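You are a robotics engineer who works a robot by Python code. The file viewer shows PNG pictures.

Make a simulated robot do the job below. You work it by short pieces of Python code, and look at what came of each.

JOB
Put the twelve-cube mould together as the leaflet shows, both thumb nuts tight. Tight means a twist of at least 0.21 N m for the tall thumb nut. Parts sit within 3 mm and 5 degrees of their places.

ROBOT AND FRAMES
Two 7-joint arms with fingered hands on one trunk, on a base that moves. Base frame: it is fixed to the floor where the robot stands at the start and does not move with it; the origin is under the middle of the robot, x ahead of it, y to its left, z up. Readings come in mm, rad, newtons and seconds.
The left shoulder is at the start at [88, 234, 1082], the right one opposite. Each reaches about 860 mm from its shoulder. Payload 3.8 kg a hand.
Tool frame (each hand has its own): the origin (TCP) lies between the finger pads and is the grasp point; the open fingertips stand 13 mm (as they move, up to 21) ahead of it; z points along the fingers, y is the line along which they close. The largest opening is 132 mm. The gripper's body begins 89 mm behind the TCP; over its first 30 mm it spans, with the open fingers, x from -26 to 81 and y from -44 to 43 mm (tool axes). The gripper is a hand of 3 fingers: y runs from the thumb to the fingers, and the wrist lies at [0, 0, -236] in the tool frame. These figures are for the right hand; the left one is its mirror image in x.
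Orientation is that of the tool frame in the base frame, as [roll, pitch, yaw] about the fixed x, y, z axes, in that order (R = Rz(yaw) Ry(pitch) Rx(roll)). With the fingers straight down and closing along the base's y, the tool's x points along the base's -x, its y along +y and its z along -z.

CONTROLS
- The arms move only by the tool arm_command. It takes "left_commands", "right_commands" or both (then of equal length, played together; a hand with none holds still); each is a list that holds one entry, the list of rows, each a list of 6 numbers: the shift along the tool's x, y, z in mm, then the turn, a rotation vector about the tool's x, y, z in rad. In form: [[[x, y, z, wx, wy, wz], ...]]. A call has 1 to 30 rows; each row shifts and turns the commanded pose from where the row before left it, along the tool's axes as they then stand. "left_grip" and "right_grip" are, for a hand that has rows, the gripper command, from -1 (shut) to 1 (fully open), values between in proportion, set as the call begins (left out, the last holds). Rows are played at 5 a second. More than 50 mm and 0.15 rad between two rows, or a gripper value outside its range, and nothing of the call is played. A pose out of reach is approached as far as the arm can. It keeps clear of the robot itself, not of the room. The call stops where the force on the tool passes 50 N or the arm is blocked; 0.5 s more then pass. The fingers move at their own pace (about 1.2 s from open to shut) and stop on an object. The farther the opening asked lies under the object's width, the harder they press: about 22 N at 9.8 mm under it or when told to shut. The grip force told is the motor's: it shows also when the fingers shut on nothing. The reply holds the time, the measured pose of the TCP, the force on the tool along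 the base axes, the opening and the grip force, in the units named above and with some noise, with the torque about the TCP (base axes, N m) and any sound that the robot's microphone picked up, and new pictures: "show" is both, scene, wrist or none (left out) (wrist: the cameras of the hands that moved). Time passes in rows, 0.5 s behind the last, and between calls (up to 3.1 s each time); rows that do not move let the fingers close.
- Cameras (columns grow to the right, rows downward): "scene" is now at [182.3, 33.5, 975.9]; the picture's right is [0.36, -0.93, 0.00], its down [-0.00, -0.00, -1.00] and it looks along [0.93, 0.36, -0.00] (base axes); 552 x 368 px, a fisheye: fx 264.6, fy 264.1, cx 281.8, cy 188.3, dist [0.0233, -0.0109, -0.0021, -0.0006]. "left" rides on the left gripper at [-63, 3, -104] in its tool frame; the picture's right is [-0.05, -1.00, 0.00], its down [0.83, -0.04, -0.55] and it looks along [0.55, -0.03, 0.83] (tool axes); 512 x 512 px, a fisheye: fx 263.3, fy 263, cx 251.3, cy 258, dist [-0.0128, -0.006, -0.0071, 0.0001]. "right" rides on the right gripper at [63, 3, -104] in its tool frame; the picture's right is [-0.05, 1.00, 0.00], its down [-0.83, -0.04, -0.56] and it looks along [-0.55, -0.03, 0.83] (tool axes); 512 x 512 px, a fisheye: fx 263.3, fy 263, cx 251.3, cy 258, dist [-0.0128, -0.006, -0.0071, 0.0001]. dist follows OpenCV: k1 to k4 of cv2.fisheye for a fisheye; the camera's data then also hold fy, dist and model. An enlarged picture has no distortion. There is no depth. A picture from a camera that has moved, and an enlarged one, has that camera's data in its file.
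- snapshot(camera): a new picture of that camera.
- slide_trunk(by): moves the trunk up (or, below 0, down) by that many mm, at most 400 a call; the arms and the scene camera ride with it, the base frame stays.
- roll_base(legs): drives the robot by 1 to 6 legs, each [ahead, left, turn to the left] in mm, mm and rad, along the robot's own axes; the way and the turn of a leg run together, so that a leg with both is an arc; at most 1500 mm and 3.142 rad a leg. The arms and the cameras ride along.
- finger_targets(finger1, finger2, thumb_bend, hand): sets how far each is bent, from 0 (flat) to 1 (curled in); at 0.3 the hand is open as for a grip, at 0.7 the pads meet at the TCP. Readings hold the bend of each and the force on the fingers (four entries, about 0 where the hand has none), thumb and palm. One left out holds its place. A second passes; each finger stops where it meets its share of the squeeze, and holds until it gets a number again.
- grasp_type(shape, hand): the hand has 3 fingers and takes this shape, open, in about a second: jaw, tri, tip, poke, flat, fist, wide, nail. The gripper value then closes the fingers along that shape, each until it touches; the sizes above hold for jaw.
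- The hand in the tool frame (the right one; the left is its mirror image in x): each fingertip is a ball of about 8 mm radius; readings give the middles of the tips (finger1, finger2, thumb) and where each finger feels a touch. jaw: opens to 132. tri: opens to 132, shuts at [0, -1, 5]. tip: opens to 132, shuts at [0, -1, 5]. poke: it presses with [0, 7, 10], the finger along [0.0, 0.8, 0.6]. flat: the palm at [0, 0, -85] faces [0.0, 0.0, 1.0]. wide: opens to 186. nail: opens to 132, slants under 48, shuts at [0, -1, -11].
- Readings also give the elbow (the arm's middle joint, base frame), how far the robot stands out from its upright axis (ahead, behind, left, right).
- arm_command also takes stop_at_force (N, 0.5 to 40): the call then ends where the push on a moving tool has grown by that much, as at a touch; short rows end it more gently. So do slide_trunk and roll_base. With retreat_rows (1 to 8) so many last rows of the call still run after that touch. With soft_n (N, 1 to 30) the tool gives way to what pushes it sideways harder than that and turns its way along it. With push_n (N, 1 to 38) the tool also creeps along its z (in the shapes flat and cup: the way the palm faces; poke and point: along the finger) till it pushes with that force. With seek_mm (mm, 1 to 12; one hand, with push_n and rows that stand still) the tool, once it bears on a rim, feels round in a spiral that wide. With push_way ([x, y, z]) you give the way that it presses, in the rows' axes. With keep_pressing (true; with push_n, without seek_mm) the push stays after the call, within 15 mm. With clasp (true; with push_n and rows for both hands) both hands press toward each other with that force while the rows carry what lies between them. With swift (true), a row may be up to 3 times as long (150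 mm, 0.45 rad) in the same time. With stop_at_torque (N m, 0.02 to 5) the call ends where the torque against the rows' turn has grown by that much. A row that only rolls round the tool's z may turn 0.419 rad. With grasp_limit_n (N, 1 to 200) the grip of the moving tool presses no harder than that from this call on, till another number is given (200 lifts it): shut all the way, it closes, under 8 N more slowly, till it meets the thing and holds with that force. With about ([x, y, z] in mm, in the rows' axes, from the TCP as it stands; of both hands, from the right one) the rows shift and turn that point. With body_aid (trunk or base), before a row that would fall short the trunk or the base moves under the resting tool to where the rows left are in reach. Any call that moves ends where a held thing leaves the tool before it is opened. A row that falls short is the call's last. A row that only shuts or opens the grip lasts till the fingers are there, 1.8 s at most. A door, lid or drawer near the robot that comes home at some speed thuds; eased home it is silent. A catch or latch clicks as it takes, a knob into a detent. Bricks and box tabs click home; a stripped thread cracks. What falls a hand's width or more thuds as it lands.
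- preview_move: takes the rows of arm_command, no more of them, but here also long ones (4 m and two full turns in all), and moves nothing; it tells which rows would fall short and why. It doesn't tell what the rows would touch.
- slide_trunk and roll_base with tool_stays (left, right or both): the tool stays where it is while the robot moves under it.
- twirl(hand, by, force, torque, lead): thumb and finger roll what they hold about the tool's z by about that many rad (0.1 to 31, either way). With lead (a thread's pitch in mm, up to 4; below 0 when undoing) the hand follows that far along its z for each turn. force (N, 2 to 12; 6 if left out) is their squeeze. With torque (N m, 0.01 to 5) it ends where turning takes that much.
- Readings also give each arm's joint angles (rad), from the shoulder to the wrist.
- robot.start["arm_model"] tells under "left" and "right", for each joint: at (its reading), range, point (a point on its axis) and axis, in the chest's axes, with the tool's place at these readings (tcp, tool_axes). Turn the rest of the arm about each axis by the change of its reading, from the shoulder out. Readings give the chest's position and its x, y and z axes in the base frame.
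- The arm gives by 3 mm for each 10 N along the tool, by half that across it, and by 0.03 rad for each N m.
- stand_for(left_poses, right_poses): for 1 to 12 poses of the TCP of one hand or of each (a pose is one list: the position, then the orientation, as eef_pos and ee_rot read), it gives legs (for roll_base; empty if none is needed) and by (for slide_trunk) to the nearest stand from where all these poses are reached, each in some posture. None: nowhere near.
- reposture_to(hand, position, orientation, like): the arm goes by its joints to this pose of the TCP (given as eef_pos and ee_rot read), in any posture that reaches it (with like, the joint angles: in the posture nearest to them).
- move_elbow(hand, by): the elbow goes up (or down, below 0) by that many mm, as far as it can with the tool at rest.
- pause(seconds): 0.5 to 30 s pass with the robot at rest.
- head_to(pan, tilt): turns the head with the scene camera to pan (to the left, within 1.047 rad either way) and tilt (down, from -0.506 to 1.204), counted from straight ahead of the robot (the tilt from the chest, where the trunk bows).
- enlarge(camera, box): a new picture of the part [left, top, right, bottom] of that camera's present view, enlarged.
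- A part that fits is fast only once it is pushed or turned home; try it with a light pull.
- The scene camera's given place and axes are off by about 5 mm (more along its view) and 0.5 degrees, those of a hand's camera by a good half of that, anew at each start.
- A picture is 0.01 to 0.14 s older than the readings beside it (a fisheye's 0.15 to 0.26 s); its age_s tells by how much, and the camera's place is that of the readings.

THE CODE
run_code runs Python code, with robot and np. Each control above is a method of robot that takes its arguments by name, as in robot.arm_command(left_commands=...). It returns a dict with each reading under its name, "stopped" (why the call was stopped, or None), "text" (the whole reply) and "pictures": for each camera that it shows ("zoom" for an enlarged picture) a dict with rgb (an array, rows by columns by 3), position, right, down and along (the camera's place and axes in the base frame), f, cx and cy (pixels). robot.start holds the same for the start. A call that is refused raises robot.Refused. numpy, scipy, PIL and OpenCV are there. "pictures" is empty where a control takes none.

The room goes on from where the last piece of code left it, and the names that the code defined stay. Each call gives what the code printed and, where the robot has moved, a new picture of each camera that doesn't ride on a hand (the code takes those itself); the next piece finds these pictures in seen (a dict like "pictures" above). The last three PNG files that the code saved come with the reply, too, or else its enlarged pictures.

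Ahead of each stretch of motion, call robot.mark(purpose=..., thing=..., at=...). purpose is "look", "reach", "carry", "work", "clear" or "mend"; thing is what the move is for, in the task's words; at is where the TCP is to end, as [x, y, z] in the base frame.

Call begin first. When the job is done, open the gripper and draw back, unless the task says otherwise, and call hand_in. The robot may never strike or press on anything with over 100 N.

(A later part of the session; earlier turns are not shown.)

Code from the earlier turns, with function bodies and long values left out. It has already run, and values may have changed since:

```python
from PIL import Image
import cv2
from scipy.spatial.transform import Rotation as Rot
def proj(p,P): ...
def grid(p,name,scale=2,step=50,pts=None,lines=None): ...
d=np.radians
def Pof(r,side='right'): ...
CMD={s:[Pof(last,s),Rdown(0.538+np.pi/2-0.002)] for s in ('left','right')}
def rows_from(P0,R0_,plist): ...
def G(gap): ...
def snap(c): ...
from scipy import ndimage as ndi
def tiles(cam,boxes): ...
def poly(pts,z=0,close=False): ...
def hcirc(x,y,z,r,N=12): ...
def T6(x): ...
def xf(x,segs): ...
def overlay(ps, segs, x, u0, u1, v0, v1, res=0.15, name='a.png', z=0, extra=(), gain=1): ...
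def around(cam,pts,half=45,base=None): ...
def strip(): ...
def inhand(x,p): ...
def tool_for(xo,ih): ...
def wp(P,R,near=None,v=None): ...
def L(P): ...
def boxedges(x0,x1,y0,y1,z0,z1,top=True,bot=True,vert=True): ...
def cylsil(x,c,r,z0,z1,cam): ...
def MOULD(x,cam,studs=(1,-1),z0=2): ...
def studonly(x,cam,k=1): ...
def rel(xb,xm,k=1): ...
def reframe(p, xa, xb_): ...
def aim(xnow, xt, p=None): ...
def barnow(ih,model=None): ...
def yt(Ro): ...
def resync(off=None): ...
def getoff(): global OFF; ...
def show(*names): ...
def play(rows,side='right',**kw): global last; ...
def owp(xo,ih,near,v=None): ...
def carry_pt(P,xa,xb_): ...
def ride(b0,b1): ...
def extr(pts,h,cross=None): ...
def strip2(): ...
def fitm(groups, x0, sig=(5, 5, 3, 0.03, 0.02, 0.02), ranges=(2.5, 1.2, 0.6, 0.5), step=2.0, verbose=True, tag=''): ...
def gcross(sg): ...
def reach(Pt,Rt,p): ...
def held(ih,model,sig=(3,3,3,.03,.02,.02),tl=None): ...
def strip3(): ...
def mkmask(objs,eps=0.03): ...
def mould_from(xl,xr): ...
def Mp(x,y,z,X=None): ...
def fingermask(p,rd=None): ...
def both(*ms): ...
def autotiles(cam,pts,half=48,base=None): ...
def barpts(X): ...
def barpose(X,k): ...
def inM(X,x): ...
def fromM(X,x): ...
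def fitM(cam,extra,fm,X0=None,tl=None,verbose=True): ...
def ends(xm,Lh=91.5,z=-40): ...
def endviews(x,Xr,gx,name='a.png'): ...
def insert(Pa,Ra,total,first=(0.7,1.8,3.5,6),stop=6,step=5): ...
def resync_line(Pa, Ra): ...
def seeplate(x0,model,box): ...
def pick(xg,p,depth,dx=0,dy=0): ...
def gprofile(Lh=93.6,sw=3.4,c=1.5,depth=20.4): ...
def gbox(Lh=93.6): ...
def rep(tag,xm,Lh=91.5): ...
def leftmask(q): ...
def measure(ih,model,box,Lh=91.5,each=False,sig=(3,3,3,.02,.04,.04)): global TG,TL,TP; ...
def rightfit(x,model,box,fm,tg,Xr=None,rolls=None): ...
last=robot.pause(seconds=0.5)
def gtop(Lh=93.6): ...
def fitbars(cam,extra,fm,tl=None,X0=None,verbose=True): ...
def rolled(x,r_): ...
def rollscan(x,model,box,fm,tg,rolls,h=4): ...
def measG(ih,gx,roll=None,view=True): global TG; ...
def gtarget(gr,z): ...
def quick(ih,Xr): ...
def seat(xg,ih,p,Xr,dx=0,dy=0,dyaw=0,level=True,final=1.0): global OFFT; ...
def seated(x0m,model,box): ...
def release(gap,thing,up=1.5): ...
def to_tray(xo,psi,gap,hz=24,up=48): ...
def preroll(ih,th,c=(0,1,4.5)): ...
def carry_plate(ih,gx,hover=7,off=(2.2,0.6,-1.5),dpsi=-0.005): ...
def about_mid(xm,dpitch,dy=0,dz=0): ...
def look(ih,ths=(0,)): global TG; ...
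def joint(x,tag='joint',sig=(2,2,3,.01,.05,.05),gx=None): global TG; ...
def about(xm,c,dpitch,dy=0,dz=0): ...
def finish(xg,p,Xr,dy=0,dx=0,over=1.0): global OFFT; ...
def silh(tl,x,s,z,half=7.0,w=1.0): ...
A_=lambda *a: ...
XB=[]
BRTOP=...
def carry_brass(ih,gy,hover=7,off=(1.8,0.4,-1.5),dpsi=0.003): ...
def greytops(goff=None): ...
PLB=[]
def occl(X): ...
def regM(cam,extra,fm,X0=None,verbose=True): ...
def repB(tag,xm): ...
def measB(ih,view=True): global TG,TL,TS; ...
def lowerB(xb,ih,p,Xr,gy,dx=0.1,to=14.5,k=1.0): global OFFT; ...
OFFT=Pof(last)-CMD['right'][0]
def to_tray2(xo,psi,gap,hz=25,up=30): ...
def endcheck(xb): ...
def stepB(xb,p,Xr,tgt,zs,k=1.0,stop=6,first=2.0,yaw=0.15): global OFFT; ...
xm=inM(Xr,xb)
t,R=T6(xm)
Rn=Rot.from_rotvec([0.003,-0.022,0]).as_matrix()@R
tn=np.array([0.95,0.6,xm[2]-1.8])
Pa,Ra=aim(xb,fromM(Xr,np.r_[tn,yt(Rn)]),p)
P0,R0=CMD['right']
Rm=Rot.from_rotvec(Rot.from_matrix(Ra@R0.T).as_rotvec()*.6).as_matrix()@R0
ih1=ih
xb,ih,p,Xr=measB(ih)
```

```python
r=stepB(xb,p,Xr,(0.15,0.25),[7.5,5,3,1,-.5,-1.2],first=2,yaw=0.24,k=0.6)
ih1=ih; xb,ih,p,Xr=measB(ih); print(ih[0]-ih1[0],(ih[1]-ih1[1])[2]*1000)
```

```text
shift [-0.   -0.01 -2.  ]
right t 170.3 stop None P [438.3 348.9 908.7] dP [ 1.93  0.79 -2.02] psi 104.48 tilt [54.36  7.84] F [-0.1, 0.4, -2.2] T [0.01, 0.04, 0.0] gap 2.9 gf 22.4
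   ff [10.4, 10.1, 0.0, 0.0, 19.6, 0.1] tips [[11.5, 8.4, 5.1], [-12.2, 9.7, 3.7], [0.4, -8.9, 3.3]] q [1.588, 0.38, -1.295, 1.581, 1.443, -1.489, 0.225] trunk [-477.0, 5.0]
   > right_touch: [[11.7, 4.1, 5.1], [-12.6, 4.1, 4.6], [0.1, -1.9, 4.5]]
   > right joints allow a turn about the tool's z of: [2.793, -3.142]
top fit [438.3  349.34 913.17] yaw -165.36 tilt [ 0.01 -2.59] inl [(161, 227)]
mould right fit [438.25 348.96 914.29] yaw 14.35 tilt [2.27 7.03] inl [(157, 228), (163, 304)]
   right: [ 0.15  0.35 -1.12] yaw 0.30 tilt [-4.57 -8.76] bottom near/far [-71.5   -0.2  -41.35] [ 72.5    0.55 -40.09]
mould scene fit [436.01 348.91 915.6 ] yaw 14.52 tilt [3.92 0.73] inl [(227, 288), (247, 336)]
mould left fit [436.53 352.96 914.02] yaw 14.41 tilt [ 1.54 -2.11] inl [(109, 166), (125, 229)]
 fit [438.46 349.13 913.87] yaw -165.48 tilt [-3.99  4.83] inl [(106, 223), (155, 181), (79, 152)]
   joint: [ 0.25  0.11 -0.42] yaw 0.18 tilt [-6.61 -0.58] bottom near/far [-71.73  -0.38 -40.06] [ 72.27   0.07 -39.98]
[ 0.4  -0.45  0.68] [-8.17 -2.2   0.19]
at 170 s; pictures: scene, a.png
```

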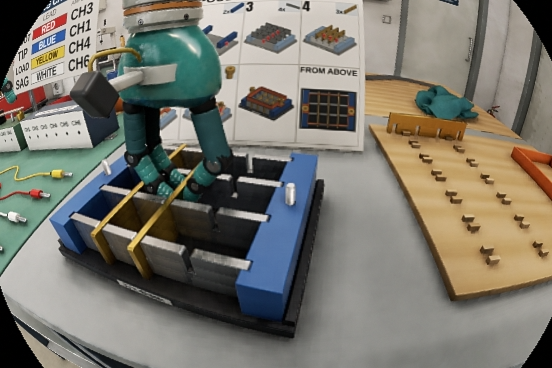

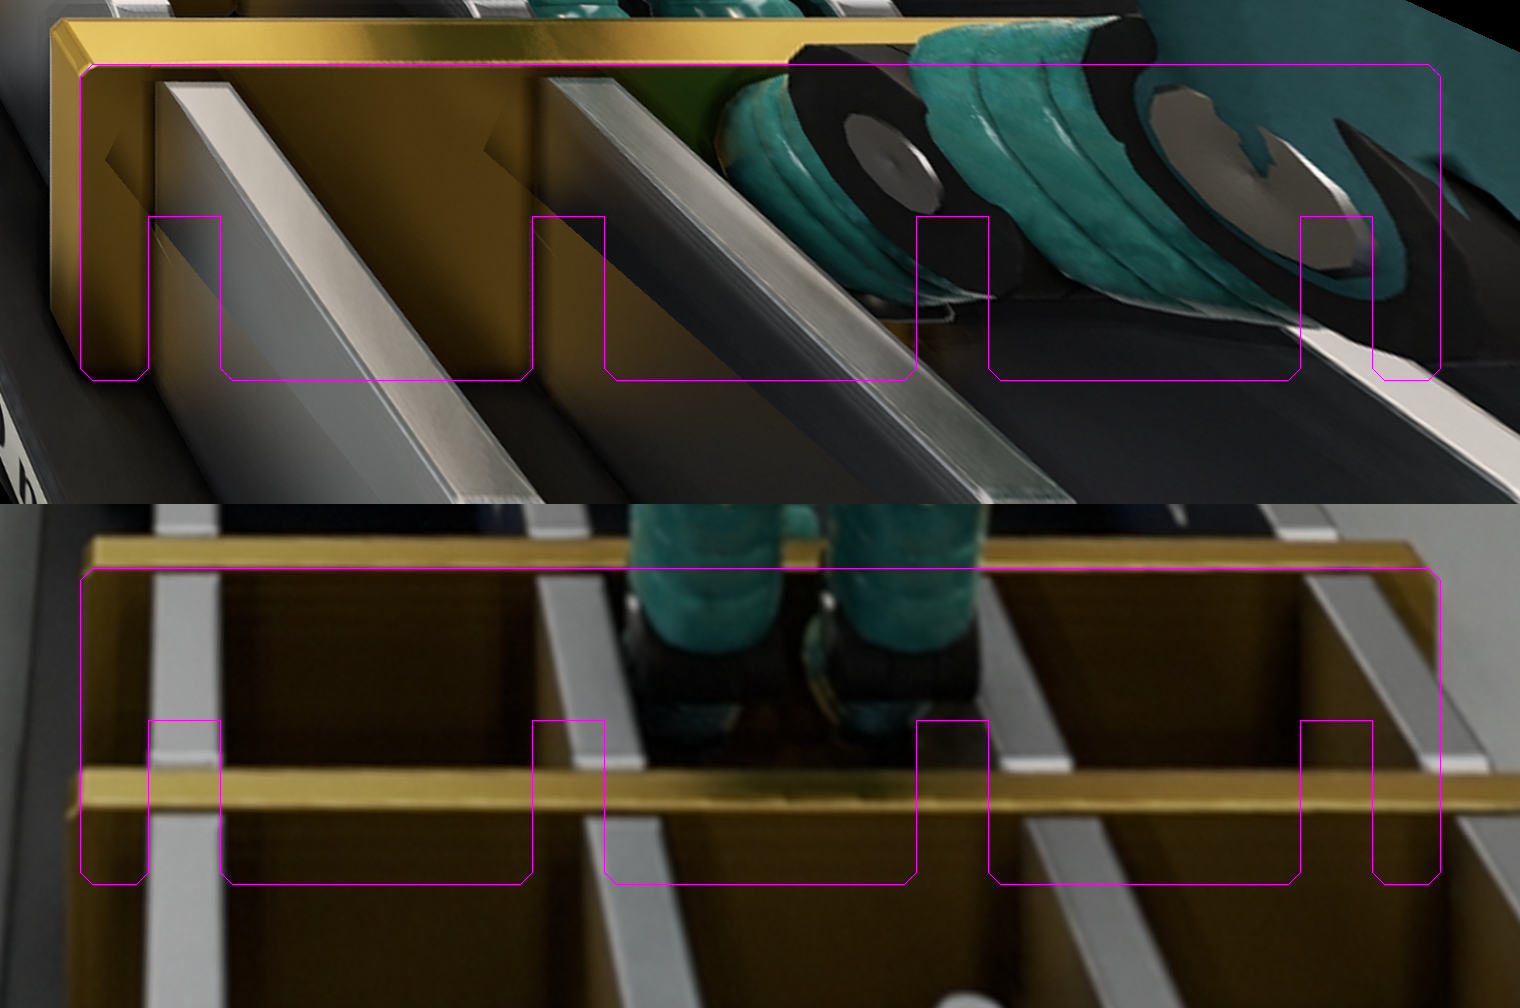

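```python
PLB.append(np.array([0.2,0.1,-.4,d(180),0,0]))
release(15,'second brass plate',up=0.8)
xb0=XB[2].copy(); xb0[4:]=0
robot.mark(purpose='reach',thing='third brass plate',at=L(xb0[:3]-[0,0,2]))
r=to_tray2(np.r_[xb0[:3]-[2.4,0.1,-2.8]],xb0[3]-d(90.3),19)
BRTOP2=BRTOP+[(A_(83.4,-2.2,0),A_(83.4,2.2,0))]*8
def seeB(x0):
    p=snap('right'); fm=fingermask(p); T_=strip3()
    x=fitm([(T_,BRTOP,fm)],x0,sig=(4,4,3,.02,.004,.004),ranges=(4,2.5,1.2,.6,.5),verbose=False); t,R=T6(x)
    # outermost edge at the near end
    q=around('right',[t+R@[84,0,0]],22)[0]; ss=np.arange(80,91,.03); Q=t+ss[None,:,None]*R[:,0]+np.linspace(-1.5,1.5,7)[:,None,None]*R[:,1]-1.5*R[:,2]
    uv=proj(q,Q).astype(np.float32); pr=cv2.remap(q['rgb'],uv[...,0],uv[...,1],cv2.INTER_LINEAR).astype(float).mean(0)
    g=np.linalg.norm(ndi.gaussian_filter1d(pr,4,axis=0,order=1),axis=1); pk=[i for i in range(5,len(g)-5) if g[i]==g[i-5:i+6].max() and g[i]>.3*g.max()]
    e=ss[pk[-1]]-85; print('   end peaks',ss[pk].round(2))
    if abs(e)>.5:
        x[:3]+=R@[e*.7,0,e*.5]; x=fitm([(T_,BRTOP,fm)],x,sig=(3,3,3,.02,.004,.004),ranges=(1,.7,.6),verbose=False)
    print('   plate',x[:3],np.degrees(x[3]),'in hand',inhand(x,p)[0]); endcheck(x); return x,p
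xb,p=seeB(xb0)
```

```text
right t 172.0 stop None P [438.1 348.9 908.5] dP [ 1.73  0.79 -3.02] psi 104.54 tilt [54.6   6.93] F [-0.3, 1.2, -0.7] T [0.0, -0.01, 0.0] gap 16.5 gf 0.1
   ff [0.0, 0.3, 0.0, 0.0, 0.1, 0.0] tips [[11.9, 16.1, 5.1], [-12.1, 17.5, 4.9], [0.4, -15.8, 4.7]] q [1.588, 0.38, -1.295, 1.581, 1.442, -1.489, 0.225] trunk [-477.0, 5.0]
   > right joints allow a turn about the tool's z of: [2.793, -3.142]
rows 20
right t 176.1 stop None P [815.5 124.7 933.2] dP [ 2.26  2.3  -2.93] psi 24.36 tilt [-0.57  3.69] F [0.8, -1.1, -0.5] T [0.02, 0.01, 0.02] gap 18.8 gf 0.0
   ff [0.1, 0.0, 0.1, 0.0, 0.1, 0.1] tips [[12.3, 17.5, 3.9], [-12.1, 17.5, 4.9], [-0.3, -18.0, 3.9]] q [1.494, 0.84, -1.204, 0.859, 1.55, -1.545, 0.431] trunk [-477.0, 5.0]
   > right joints allow a turn about the tool's z of: [2.443, -3.316]
   end peaks [83.3  83.78 85.01]
   plate [815.44 123.47 909.3 ] 114.39990490562076 in hand [-0.57  0.72 24.44]
at 176 s; pictures: scene, a.png
```

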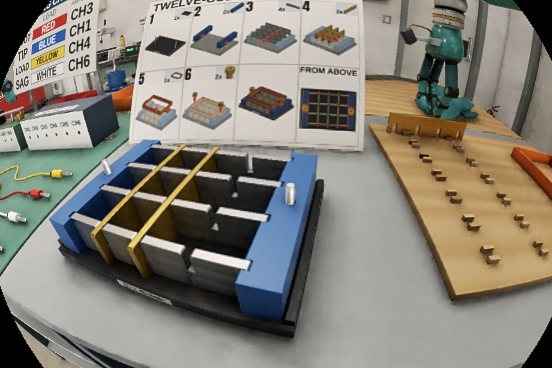

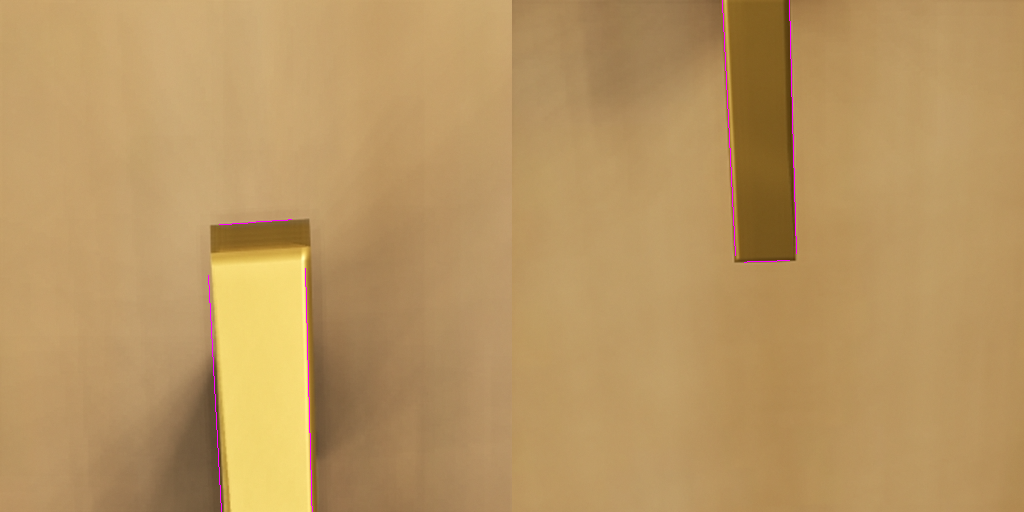

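```python
pick(xb,p,2.6,dy=0.3)
xb1,p=seeB(xb); ih=inhand(xb1,p)
assert last['right_gripper_width']>1 if 'right_gripper_width' in last else True
assert abs(ih[0][0])<2.5 and -6<ih[0][2]<0
ih0=(np.array([ih[0][0],-0.3,ih[0][2]-.6]),ih[1]); ihp=preroll(ih0,0.06,c=(0,-0.3,4.5))
robot.mark(purpose='carry',thing='third brass plate',at=L(Mp(0,-46,2)))
r=carry_brass(ihp,-45.7,hover=6.5,off=(1.2,0.6,-1.8))
xb,ih,p,Xr=measB(ihp); print(ih[0],ih[1][2])
```

```text
rows 4
right t 177.4 stop None P [815.4 122.6 906.1] dP [ 1.67  0.48 -2.99] psi 24.48 tilt [ 0.08 -5.01] F [0.8, 0.3, 0.3] T [0.0, 0.05, 0.02] gap 18.8 gf 0.0
   ff [0.0, 0.1, 0.0, 0.1, 0.1, 0.0] tips [[12.3, 17.5, 3.9], [-12.1, 17.5, 4.9], [-0.3, -18.0, 3.9]] q [1.454, 0.824, -1.206, 0.852, 1.527, -1.497, 0.429] trunk [-477.0, 5.0]
   > right joints allow a turn about the tool's z of: [2.443, -3.316]
right t 179.4 stop None P [814.7 122.9 905.5] dP [ 0.97  0.78 -3.59] psi 24.48 tilt [ 0.08 -5.01] F [1.2, 1.2, -1.0] T [0.04, -0.03, -0.01] gap 0.5 gf 22.2
   ff [11.2, 10.7, 0.0, 0.0, 20.9, 0.0] tips [[12.5, 7.9, 4.2], [-11.4, 7.1, 5.2], [-0.3, -9.9, 3.1]] q [1.452, 0.827, -1.206, 0.862, 1.527, -1.496, 0.435] trunk [-477.0, 5.0]
   > right_touch: [[12.1, 1.5, 4.7], [-10.9, 1.6, 5.2], [0.0, -3.4, 3.8]]
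   > right joints allow a turn about the tool's z of: [2.443, -3.316]
   end peaks [83.39 83.87 85.01]
   plate [815.31 123.41 909.78] 114.44726766219122 in hand [-0.07 -1.14 -4.62]
(array([446.9 , 304.47, 956.19]), np.float64(1.8245348107450465), array([0.06, 0.02]))
rows 24
right t 184.3 stop None P [447.6 304.7 954.6] dP [ 0.7   0.23 -1.59] psi 104.51 tilt [62.93 26.62] F [-0.1, 0.1, -3.8] T [-0.02, 0.06, -0.01] gap 0.6 gf 22.0
   ff [10.5, 10.4, 0.0, 0.0, 20.8, 0.1] tips [[12.3, 7.1, 5.5], [-11.4, 7.1, 5.2], [1.1, -9.1, 4.0]] q [1.59, 0.539, -1.216, 1.77, 1.518, -1.546, 0.257] trunk [-477.0, 5.0]
   > right_touch: [[12.1, 1.5, 5.5], [-12.0, 1.4, 5.2], [0.3, -4.3, 3.8]]
   > right joints allow a turn about the tool's z of: [2.793, -3.142]
top fit [447.6  303.32 958.77] yaw -165.70 tilt [ 1.22 10.05] inl [(186, 227)]
mould right fit [436.63 349.04 913.89] yaw 14.27 tilt [1.97 5.96] inl [(165, 233), (162, 248)]
   right: [ -0.88 -46.86  45.03] yaw 0.03 tilt [0.28 4.15] bottom near/far [-73.05 -46.89   5.73] [ 70.95 -46.81   5.13]
mould scene fit [436.05 349.05 915.52] yaw 14.51 tilt [3.67 0.48] inl [(273, 353), (232, 313)]
mould left fit [436.39 353.82 914.23] yaw 14.49 tilt [ 3.47 -1.09] inl [(75, 99), (122, 174)]
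 fit [447.64 303.18 959.46] yaw -165.80 tilt [16.07 22.15] inl [(129, 228), (269, 296), (112, 248)]
   joint: [ -0.88 -47.01  45.72] yaw -0.07 tilt [17.66 12.21] bottom near/far [-73.35 -46.23   7.01] [ 70.64 -46.38   5.25]
[-0.04 -0.81 -5.32] [-0.01 -0.05 -1.  ]
at 184 s; pictures: scene, a.png
```

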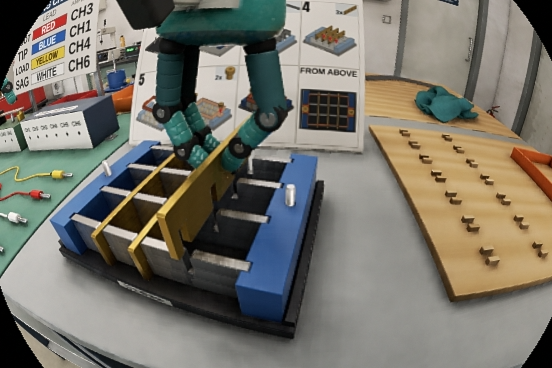

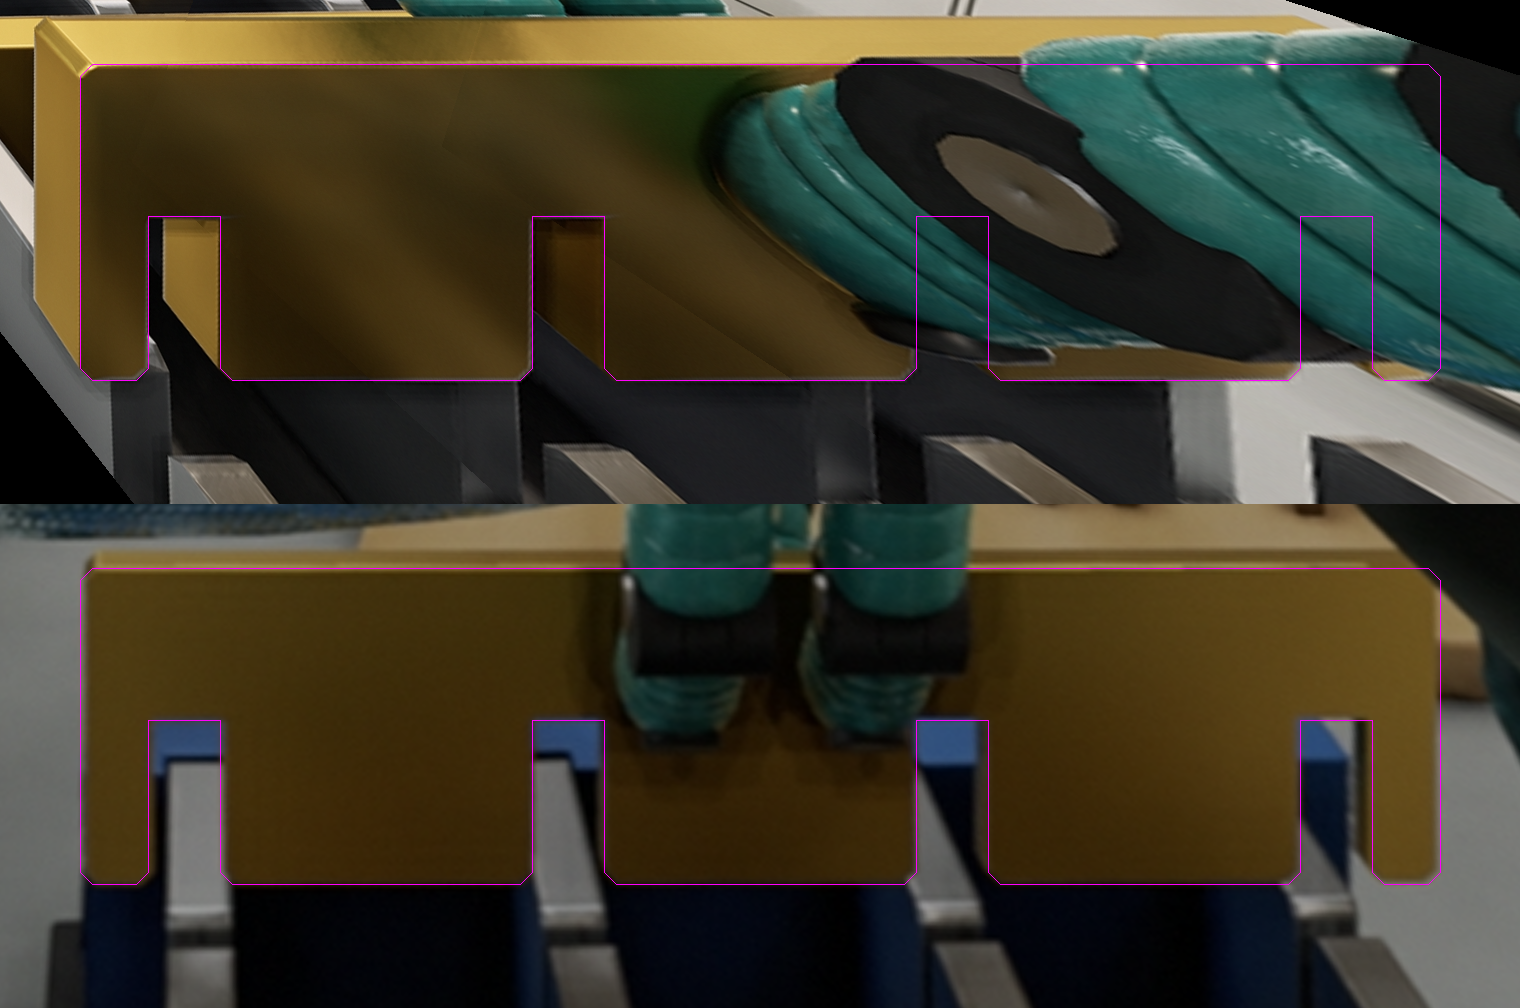

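```python
def stepB(xb,p,Xr,tgt,zs,k=1.0,stop=6,first=2.0,yaw=0.15,pitch=0):
    global OFFT
    xm=inM(Xr,xb); t,R=T6(xm); Rt=Rot.from_rotvec([0,pitch,0]).as_matrix()@T6([0,0,0,d(180+yaw),0,0])[1]
    Rn=Rot.from_rotvec(Rot.from_matrix(Rt@R.T).as_rotvec()*k).as_matrix()@R
    tn=np.r_[xm[:2]+(np.array(tgt)-xm[:2])*k,xm[2]-first]
    Pa,Ra=aim(xb,fromM(Xr,np.r_[tn,yt(Rn)]),p); print('shift',Pa-CMD['right'][0]); getoff(); OFFT=Pof(last)-CMD['right'][0]
    kw={'stop_at_force':stop} if stop else {}
    r=play(rows_from(*CMD['right'],[(Pa,Ra)]+[(Pa-[0,0,tn[2]-z],Ra) for z in zs])+[[0.]*6],**kw)
    if r['stopped']: resync_line(Pa,Ra)
    return r
r=stepB(xb,p,Xr,(0.25,-45.6),[41,38.5,35,30,26,24],first=1.5,pitch=-0.005)
ih1=ih; xb,ih,p,Xr=measB(ih); print(ih[0]-ih1[0],(ih[1]-ih1[1])[2]*1000)
```

```text
shift [ 0.84  1.57 -1.52]
right t 186.1 stop None P [450.3 305.5 932.3] dP [ 2.56 -0.54 -2.15] psi 104.94 tilt [44.95  0.61] F [0.2, -0.2, -2.6] T [0.02, 0.0, -0.02] gap 0.5 gf 22.4
   ff [10.4, 10.2, 0.0, 0.0, 20.7, 0.1] tips [[12.3, 7.1, 5.5], [-11.4, 7.1, 5.2], [1.1, -9.1, 4.0]] q [1.574, 0.511, -1.257, 1.749, 1.471, -1.538, 0.253] trunk [-477.0, 5.0]
   > right_touch: [[12.4, 2.6, 4.9], [-11.3, 1.3, 4.2], [0.0, -3.6, 3.8]]
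   > right joints allow a turn about the tool's z of: [2.793, -3.142]
top fit [450.54 305.82 939.88] yaw -165.28 tilt [ 0.15 -6.36] inl [(179, 228)]
mould right fit [436.07 349.3  913.12] yaw 14.36 tilt [-1.38  7.02] inl [(97, 161), (133, 171)]
   right: [  3.04 -45.7   26.8 ] yaw 0.36 tilt [ -1.84 -13.34] bottom near/far [-68.42 -46.23 -13.75] [ 75.56 -45.32 -11.83]
mould scene fit [436.08 349.04 915.52] yaw 14.52 tilt [3.68 0.59] inl [(250, 333), (215, 292)]
mould left fit [436.49 353.48 914.29] yaw 14.34 tilt [ 1.3  -1.71] inl [(95, 134), (139, 265)]
 fit [448.93 305.83 937.9 ] yaw -165.49 tilt [-5.08 -4.67] inl [(87, 228), (233, 273), (166, 295)]
   joint: [  1.5  -45.29  24.81] yaw 0.15 tilt [ -6.49 -10.4 ] bottom near/far [-70.08 -45.74 -15.53] [ 73.91 -45.36 -14.04]
[-0.19  0.43 -0.06] [-1.5  -2.62  0.13]
at 186 s; pictures: scene, a.png
```

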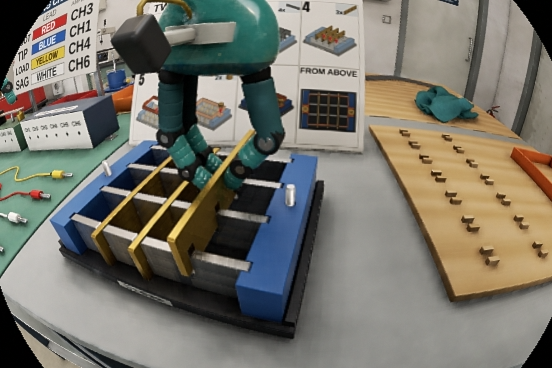

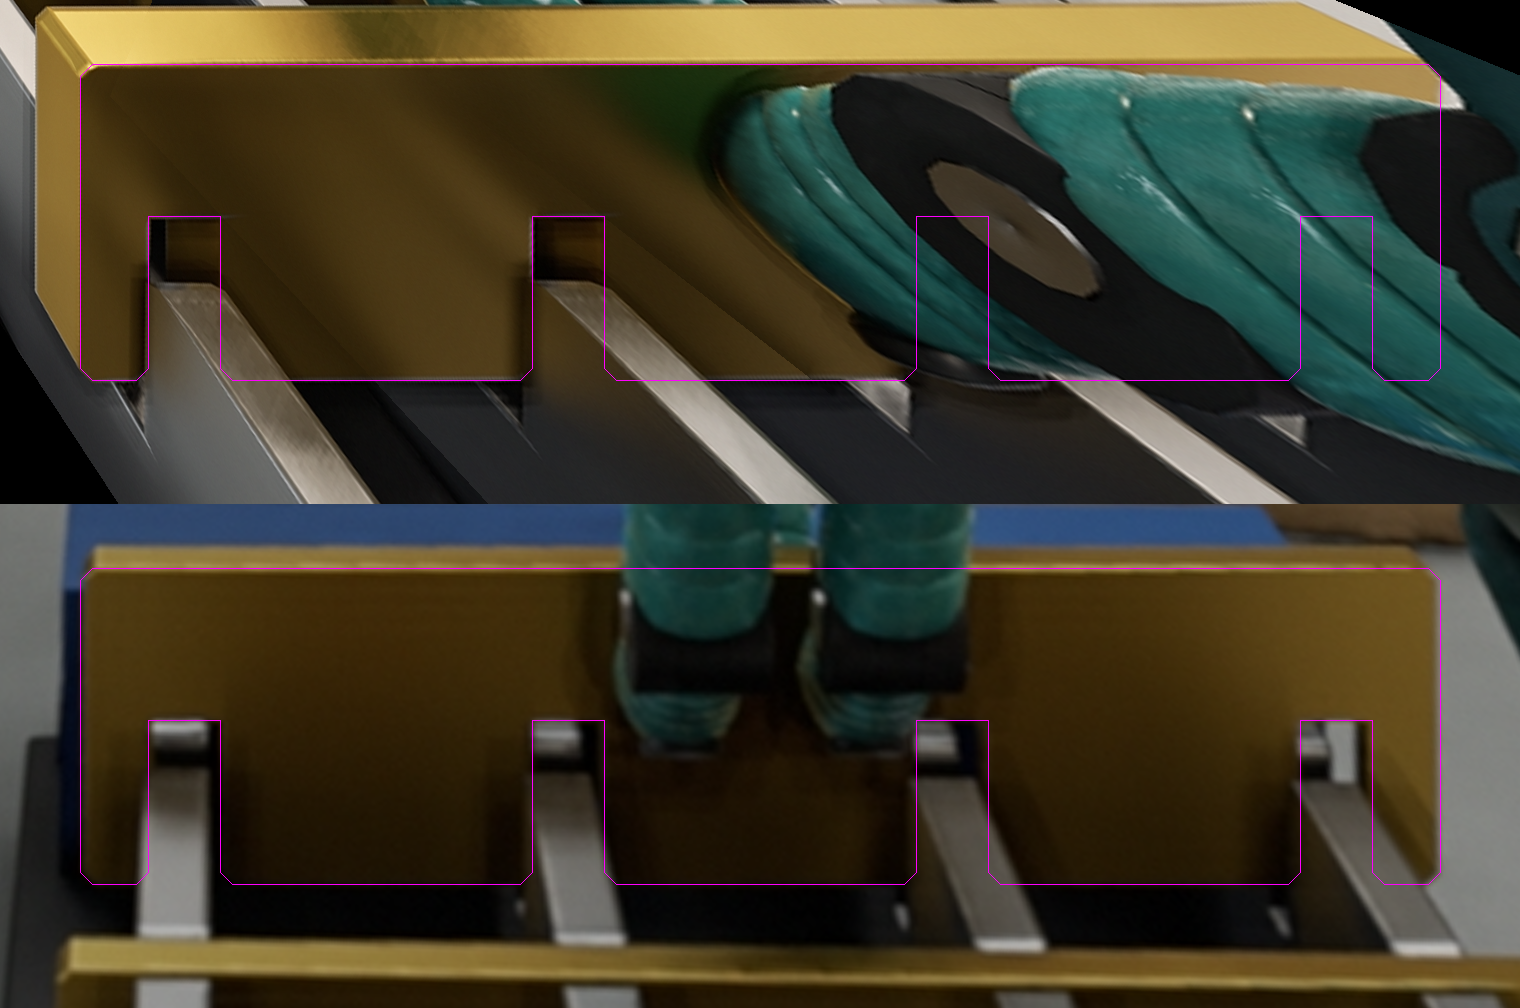

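```python
r=stepB(xb,p,Xr,(0.25,-45.45),[22.2,21.5],first=1.2,pitch=-0.005)
ih1=ih; xb,ih,p,Xr=measB(ih); print(ih[0]-ih1[0],(ih[1]-ih1[1])[2]*1000)
```

```text
shift [-1.22 -0.44 -1.19]
right t 187.1 stop None P [447.8 305.  929.2] dP [ 1.28 -0.6  -1.95] psi 104.95 tilt [53.65  2.93] F [-1.1, -0.2, -3.0] T [-0.01, -0.01, 0.01] gap 0.5 gf 22.0
   ff [10.2, 10.3, 0.0, 0.0, 20.6, 0.1] tips [[12.3, 7.1, 5.5], [-11.4, 7.1, 5.2], [1.1, -9.1, 4.0]] q [1.566, 0.513, -1.258, 1.758, 1.464, -1.527, 0.257] trunk [-477.0, 5.0]
   > right_touch: [[12.4, 1.8, 4.7], [-12.3, 1.8, 5.3], [-0.3, -4.1, 4.1]]
   > right joints allow a turn about the tool's z of: [2.793, -3.142]
top fit [449.74 305.8  934.98] yaw -165.16 tilt [ 3.65 -2.09] inl [(188, 228)]
mould right fit [436.83 349.77 913.41] yaw 14.45 tilt [-0.73  3.63] inl [(143, 182), (134, 181)]
   right: [  1.45 -45.8   21.58] yaw 0.40 tilt [ 2.81 -6.63] bottom near/far [-70.29 -46.18 -18.5 ] [ 73.71 -45.19 -17.54]
mould scene fit [436.11 349.   915.52] yaw 14.52 tilt [3.76 0.59] inl [(244, 330), (208, 287)]
mould left fit [436.51 353.45 914.46] yaw 14.34 tilt [ 0.63 -0.87] inl [(80, 107), (114, 209)]
 fit [448.25 305.69 934.31] yaw -165.30 tilt [ 5.59 -3.72] inl [(95, 228), (249, 277), (156, 301)]
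   joint: [ -0.02 -45.53  20.91] yaw 0.25 tilt [ 4.28 -8.7 ] bottom near/far [-71.67 -45.68 -19.32] [ 72.32 -45.04 -18.06]
[-0.01 -0.11 -0.06] [ 2.63  1.8  -0.1 ]
at 187 s; pictures: scene, a.png
```

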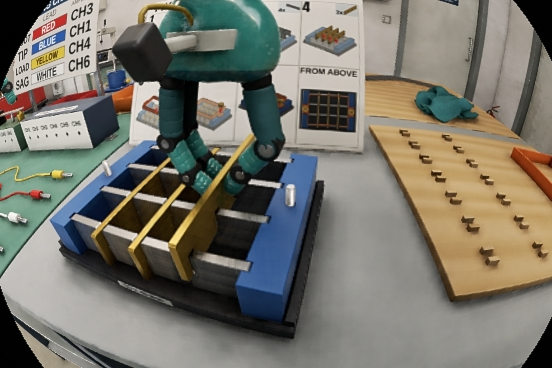

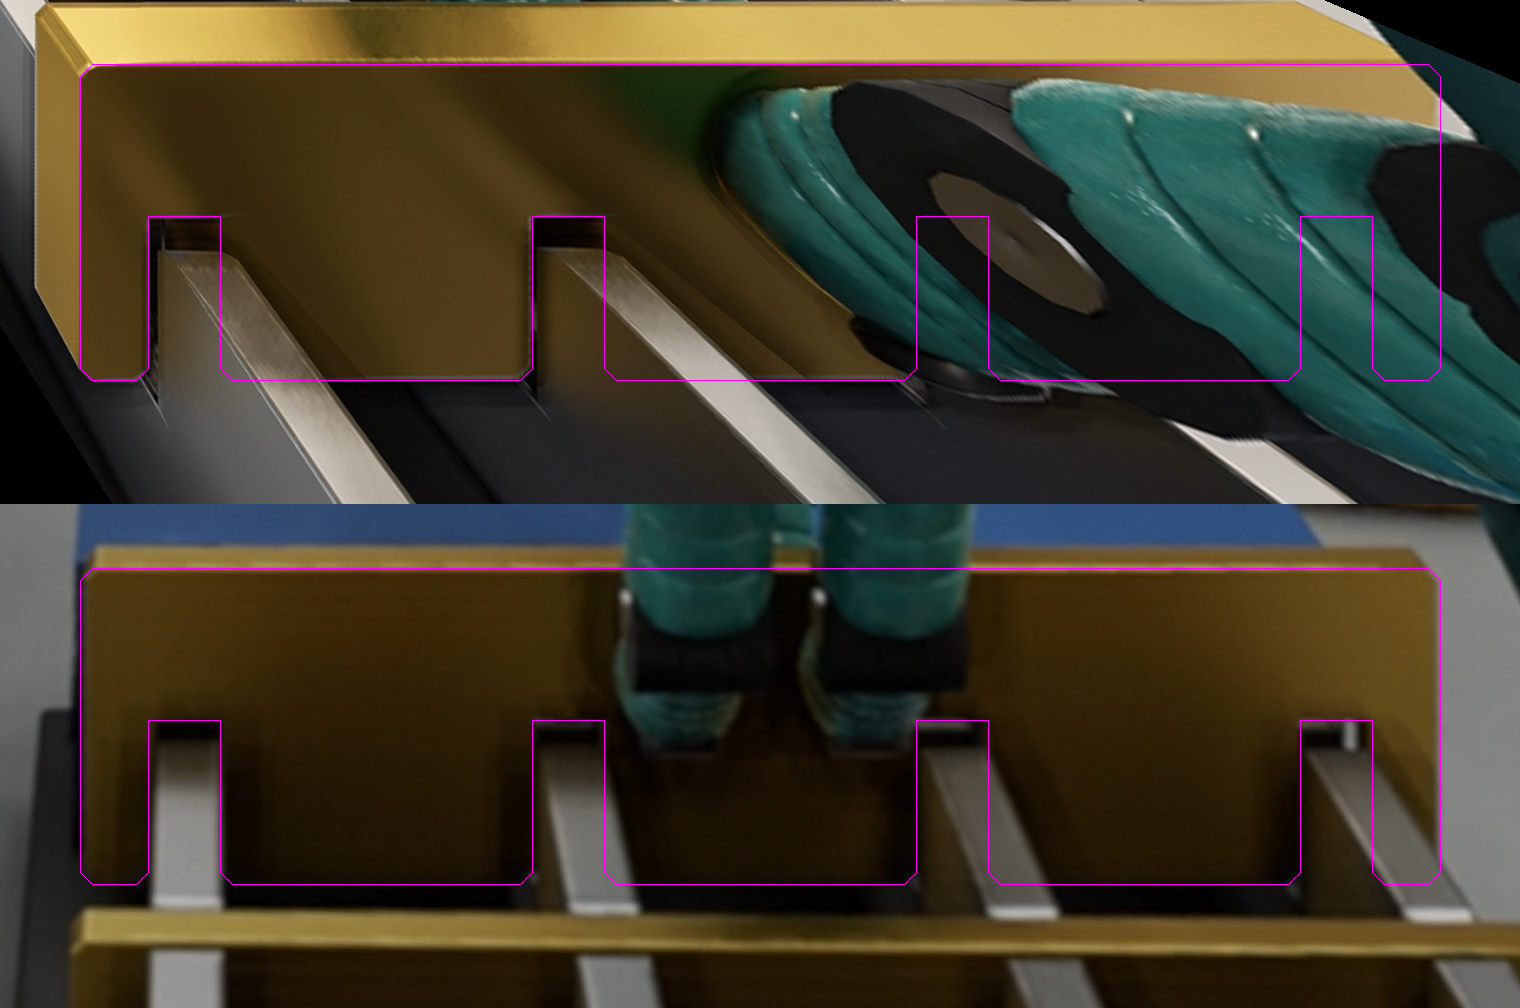

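```python
xm=inM(Xr,xb)
r=stepB(xb,p,Xr,xm[:2],[17.5,15.5,13.5],first=1.5,k=0)
ih1=ih; xb,ih,p,Xr=measB(ih); xm=inM(Xr,xb); print(ih[0]-ih1[0],(ih[1]-ih1[1])[2]*1000)
if abs(xm[5])<0.014 and last['right_ft_force'][2]<-1.2:
    r=stepB(xb,p,Xr,(0.15,-45.5),[8,5,3,1,-.5,-1.2],first=2,yaw=0.24,k=0.5)
    ih1=ih; xb,ih,p,Xr=measB(ih)
```

```text
shift [-0.01 -0.   -1.5 ]
right t 188.3 stop None P [448.5 306.  923.1] dP [ 1.99  0.4  -0.64] psi 104.83 tilt [49.99  4.95] F [1.9, 1.0, -0.8] T [-0.01, 0.07, 0.0] gap 0.6 gf 21.7
   ff [11.7, 9.4, 0.0, 0.1, 21.2, 0.0] tips [[12.3, 7.1, 5.5], [-11.4, 7.1, 5.2], [1.1, -9.1, 4.0]] q [1.555, 0.51, -1.265, 1.752, 1.452, -1.52, 0.253] trunk [-477.0, 5.0]
   > right_touch: [[11.9, 2.1, 4.4], [-11.9, 0.9, 5.2], [-0.1, -4.1, 4.8]]
   > right joints allow a turn about the tool's z of: [2.793, -3.142]
top fit [451.02 305.94 929.09] yaw -165.43 tilt [ 5.04 -2.01] inl [(190, 228)]
mould right fit [437.37 349.74 913.53] yaw 14.42 tilt [1.89 6.69] inl [(151, 222), (137, 251)]
   right: [  2.22 -45.76  15.74] yaw 0.15 tilt [ 0.89 -9.21] bottom near/far [-69.41 -45.91 -24.52] [ 74.58 -45.54 -23.2 ]
mould scene fit [436.12 349.01 915.47] yaw 14.50 tilt [2.86 1.  ] inl [(265, 334), (190, 285)]
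mould left fit [436.23 354.   914.45] yaw 14.42 tilt [2.67 0.08] inl [(109, 140), (94, 113)]
 fit [450.25 305.87 928.02] yaw -165.33 tilt [-1.47 45.55] inl [(154, 228), (201, 256), (73, 209)]
   joint: [  1.46 -45.64  14.66] yaw 0.24 tilt [ 6.43 38.46] bottom near/far [-72.01 -45.7  -22.15] [ 71.88 -45.07 -27.68]
[-0.61 -0.2  -0.21] [-47.82   4.91   1.14]
at 188 s; pictures: scene, a.png
```

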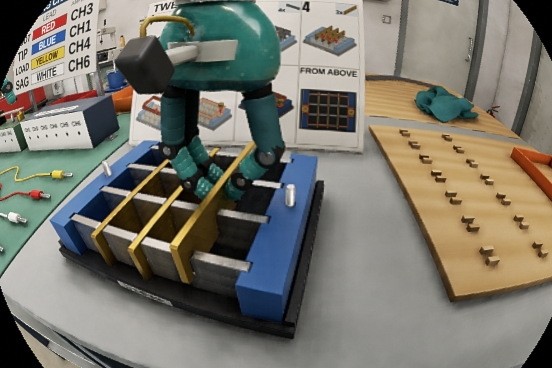

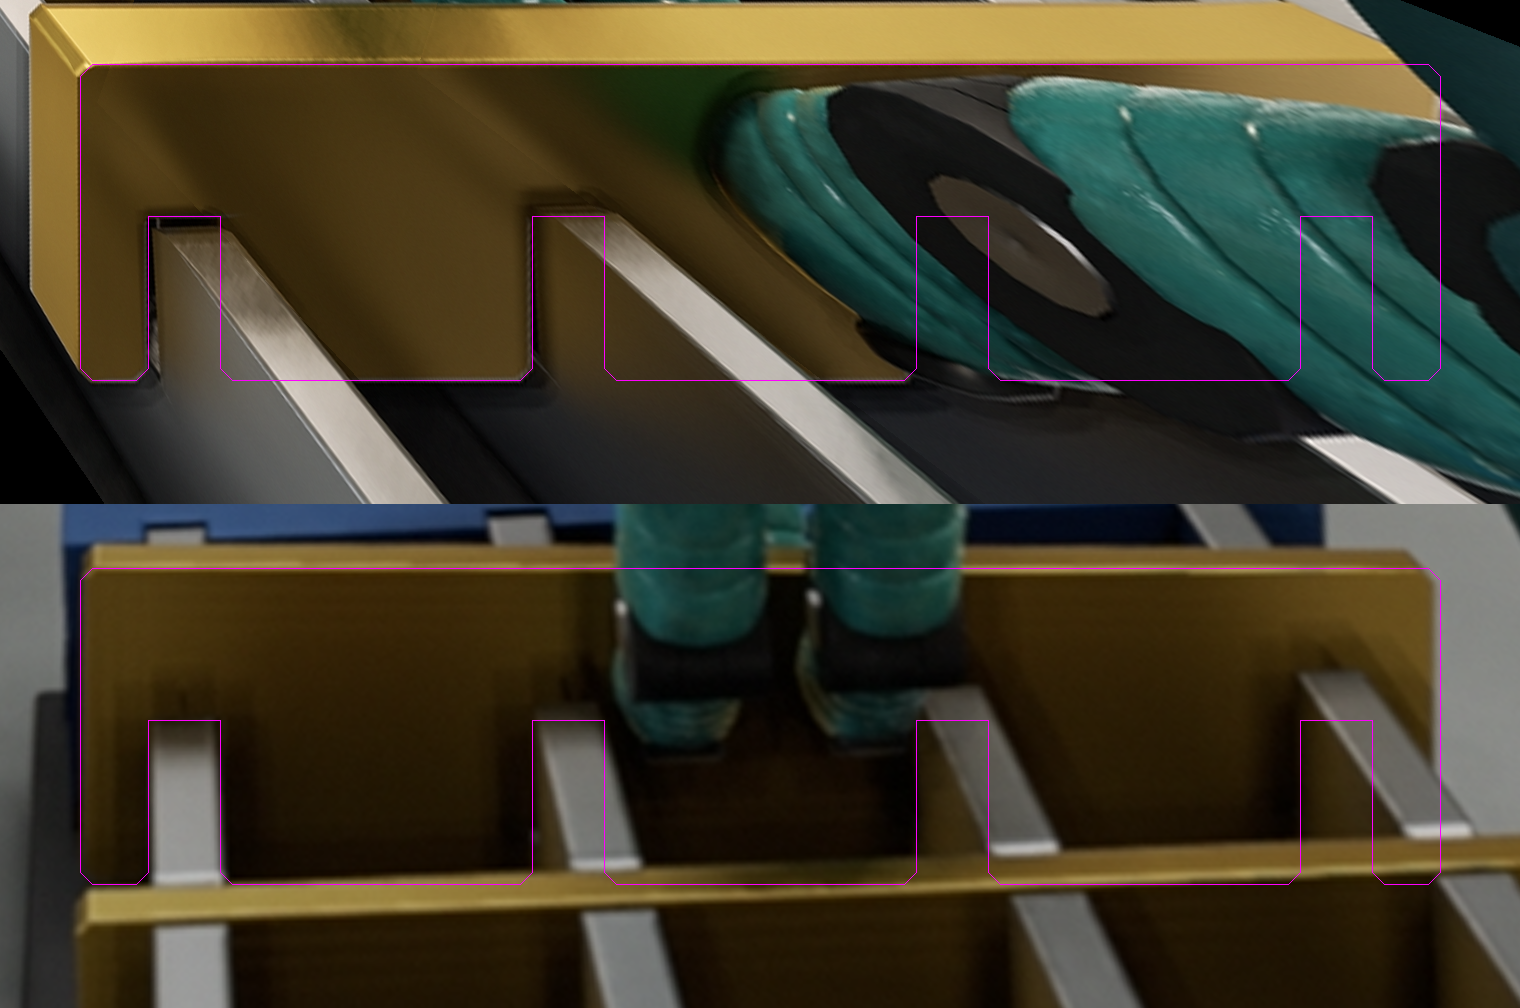

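```python
xm=inM(Xr,xb); t,R=T6(xm)
Rn=Rot.from_rotvec([-0.002,-0.027,0]).as_matrix()@R
tn=np.array([1.3,-45.55,xm[2]-2.0])
Pa,Ra=aim(xb,fromM(Xr,np.r_[tn,yt(Rn)]),p); print(Pa-CMD['right'][0])
P0,R0=CMD['right']; Rm=Rot.from_rotvec(Rot.from_matrix(Ra@R0.T).as_rotvec()*.6).as_matrix()@R0
play(rows_from(P0,R0,[(P0+(Pa-P0)*[.5,.5,.2],Rm),(Pa,Ra)])+[[0.]*6])
ih1=ih
xb,ih,p,Xr=measB(ih); print(ih[0]-ih1[0],(ih[1]-ih1[1])[2]*1000)
```

```text
[-0.04  0.08 -2.02]
right t 189.7 stop None P [448.8 305.1 919.3] dP [ 2.33 -0.58 -2.42] psi 104.81 tilt [ 57.13 -22.15] F [-0.4, -0.2, -1.7] T [0.02, 0.03, -0.03] gap 0.6 gf 21.7
   ff [11.1, 9.9, 0.1, 0.0, 21.1, 0.0] tips [[12.3, 7.1, 5.5], [-11.4, 7.1, 5.2], [1.1, -9.1, 4.0]] q [1.573, 0.51, -1.293, 1.772, 1.435, -1.506, 0.283] trunk [-477.0, 5.0]
   > right_touch: [[12.4, 1.8, 4.9], [-11.7, 1.4, 4.5], [0.1, -3.7, 4.8]]
   > right joints allow a turn about the tool's z of: [2.793, -3.142]
top fit [448.69 305.98 925.71] yaw -165.19 tilt [ 7.5  18.87] inl [(193, 228)]
mould right fit [435.9  350.04 913.34] yaw 14.41 tilt [3.98 5.87] inl [(140, 206), (125, 203)]
   right: [  1.37 -45.79  12.62] yaw 0.40 tilt [ 6.64 11.72] bottom near/far [-71.09 -46.04 -26.14] [ 72.9  -45.02 -27.82]
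mould scene fit [436.05 348.93 915.54] yaw 14.52 tilt [3.69 0.7 ] inl [(245, 325), (195, 282)]
mould left fit [436.42 353.61 914.28] yaw 14.37 tilt [ 1.95 -0.74] inl [(123, 151), (99, 154)]
 fit [447.   305.67 924.38] yaw -165.29 tilt [ 10.28 -10.84] inl [(175, 228), (209, 241), (88, 191)]
   joint: [ -0.34 -45.68  11.28] yaw 0.30 tilt [  1.94 -17.75] bottom near/far [-71.63 -45.98 -29.59] [ 72.35 -45.22 -27.04]
[0.39 0.   0.49] [30.58 -3.28 -0.99]
at 190 s; pictures: scene, a.png
```

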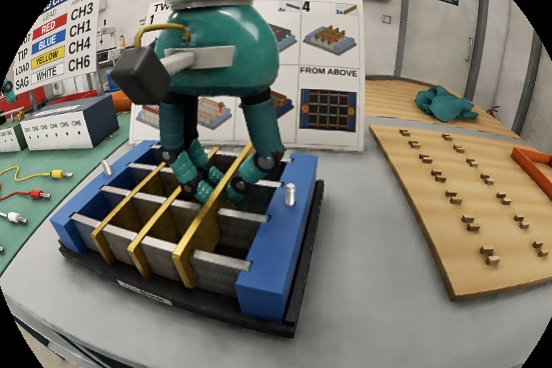

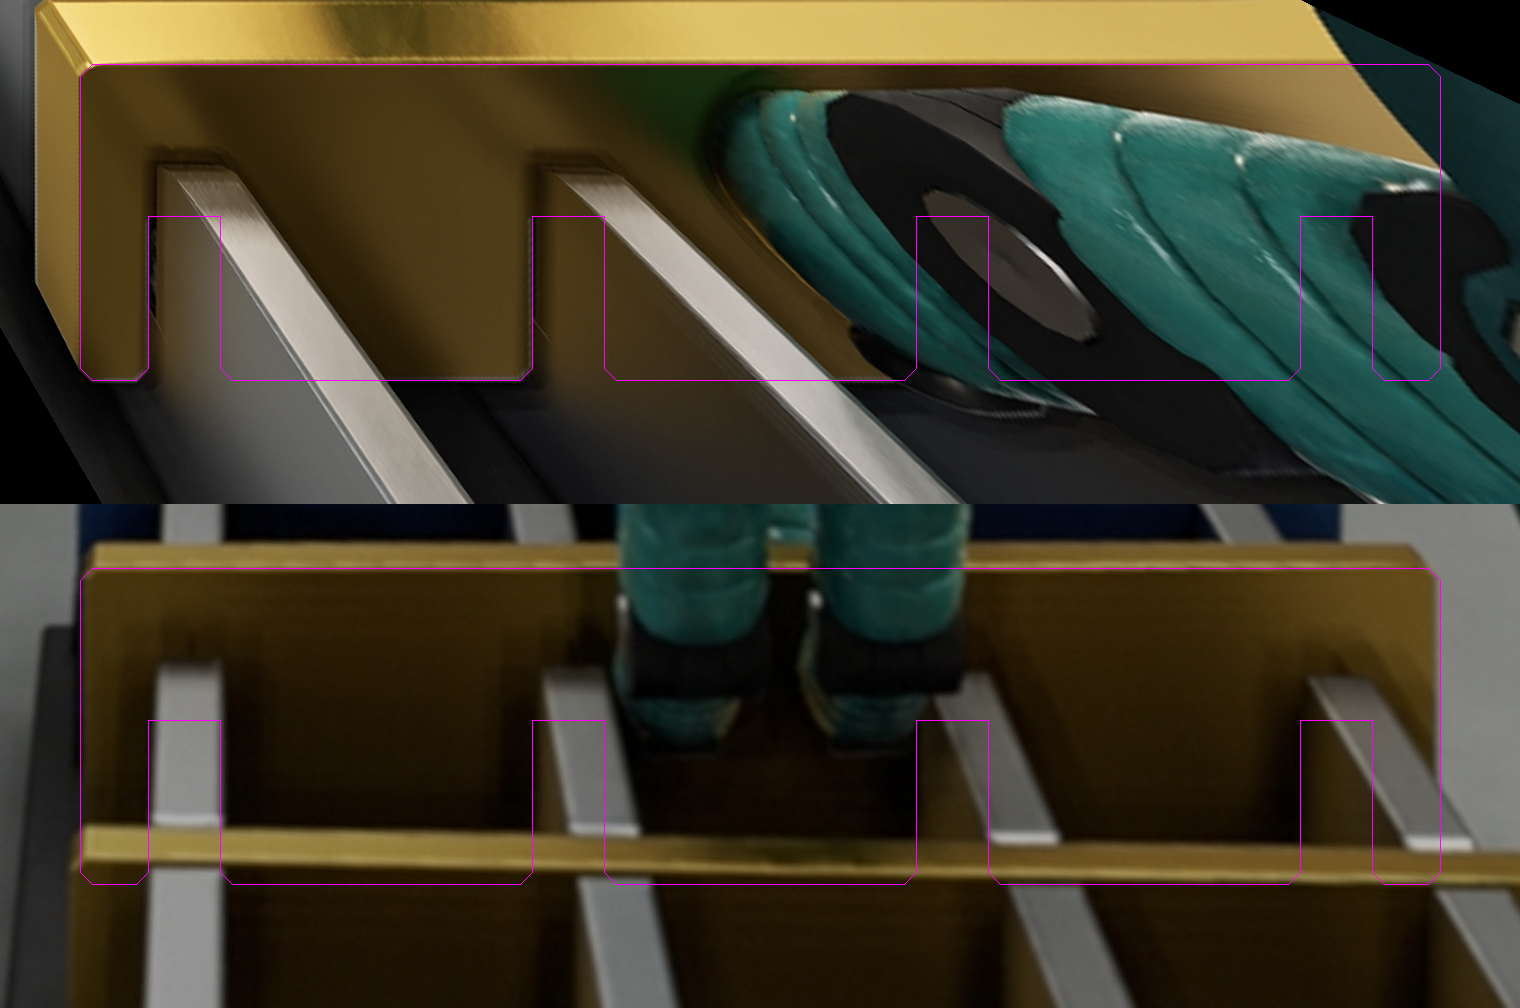

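```python
r=stepB(xb,p,Xr,(0.0,-45.6),[7,5,3,1,-.5,-1.2],first=2,yaw=0.26,k=0.75)
ih1=ih; xb,ih,p,Xr=measB(ih)
Image.open('a.png').save('b.png')
grid(snap('right'),'a.png')
```

```text
shift [ 0.16  0.1  -2.  ]
right t 191.5 stop None P [448.5 305.8 908.2] dP [ 1.87  0.02 -1.05] psi 104.85 tilt [49.7  -9.59] F [0.5, -0.5, 0.7] T [0.0, 0.02, -0.02] gap 0.6 gf 22.1
   ff [11.2, 10.1, 0.0, 0.0, 21.6, 0.0] tips [[12.3, 7.1, 5.5], [-11.4, 7.1, 5.2], [1.1, -9.1, 4.0]] q [1.553, 0.503, -1.304, 1.752, 1.429, -1.494, 0.265] trunk [-477.0, 5.0]
   > right_touch: [[11.9, 2.1, 4.5], [-12.1, 1.9, 4.9], [0.1, -4.2, 4.0]]
   > right joints allow a turn about the tool's z of: [2.793, -3.142]
top fit [447.33 304.02 912.32] yaw -165.28 tilt [0.59 1.8 ] inl [(196, 228)]
mould right fit [435.69 348.18 913.14] yaw 14.35 tilt [2.15 4.57] inl [(101, 153), (118, 176)]
   right: [  0.34 -45.67  -0.68] yaw 0.37 tilt [-2.2  -2.29] bottom near/far [-71.57 -46.23 -40.44] [ 72.43 -45.29 -40.12]
mould scene fit [436.09 349.04 915.47] yaw 14.51 tilt [3.48 0.85] inl [(245, 325), (211, 314)]
mould left fit [436.43 353.87 914.25] yaw 14.42 tilt [1.9  0.13] inl [(112, 137), (104, 134)]
 fit [447.32 304.06 912.6 ] yaw -165.30 tilt [-3.49  3.62] inl [(186, 228), (197, 228), (64, 148)]
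   joint: [  0.33 -45.63  -0.4 ] yaw 0.34 tilt [-5.7   0.48] bottom near/far [-71.68 -46.29 -39.96] [ 72.31 -45.42 -40.04]
at 192 s; pictures: scene, b.png, a.png
```

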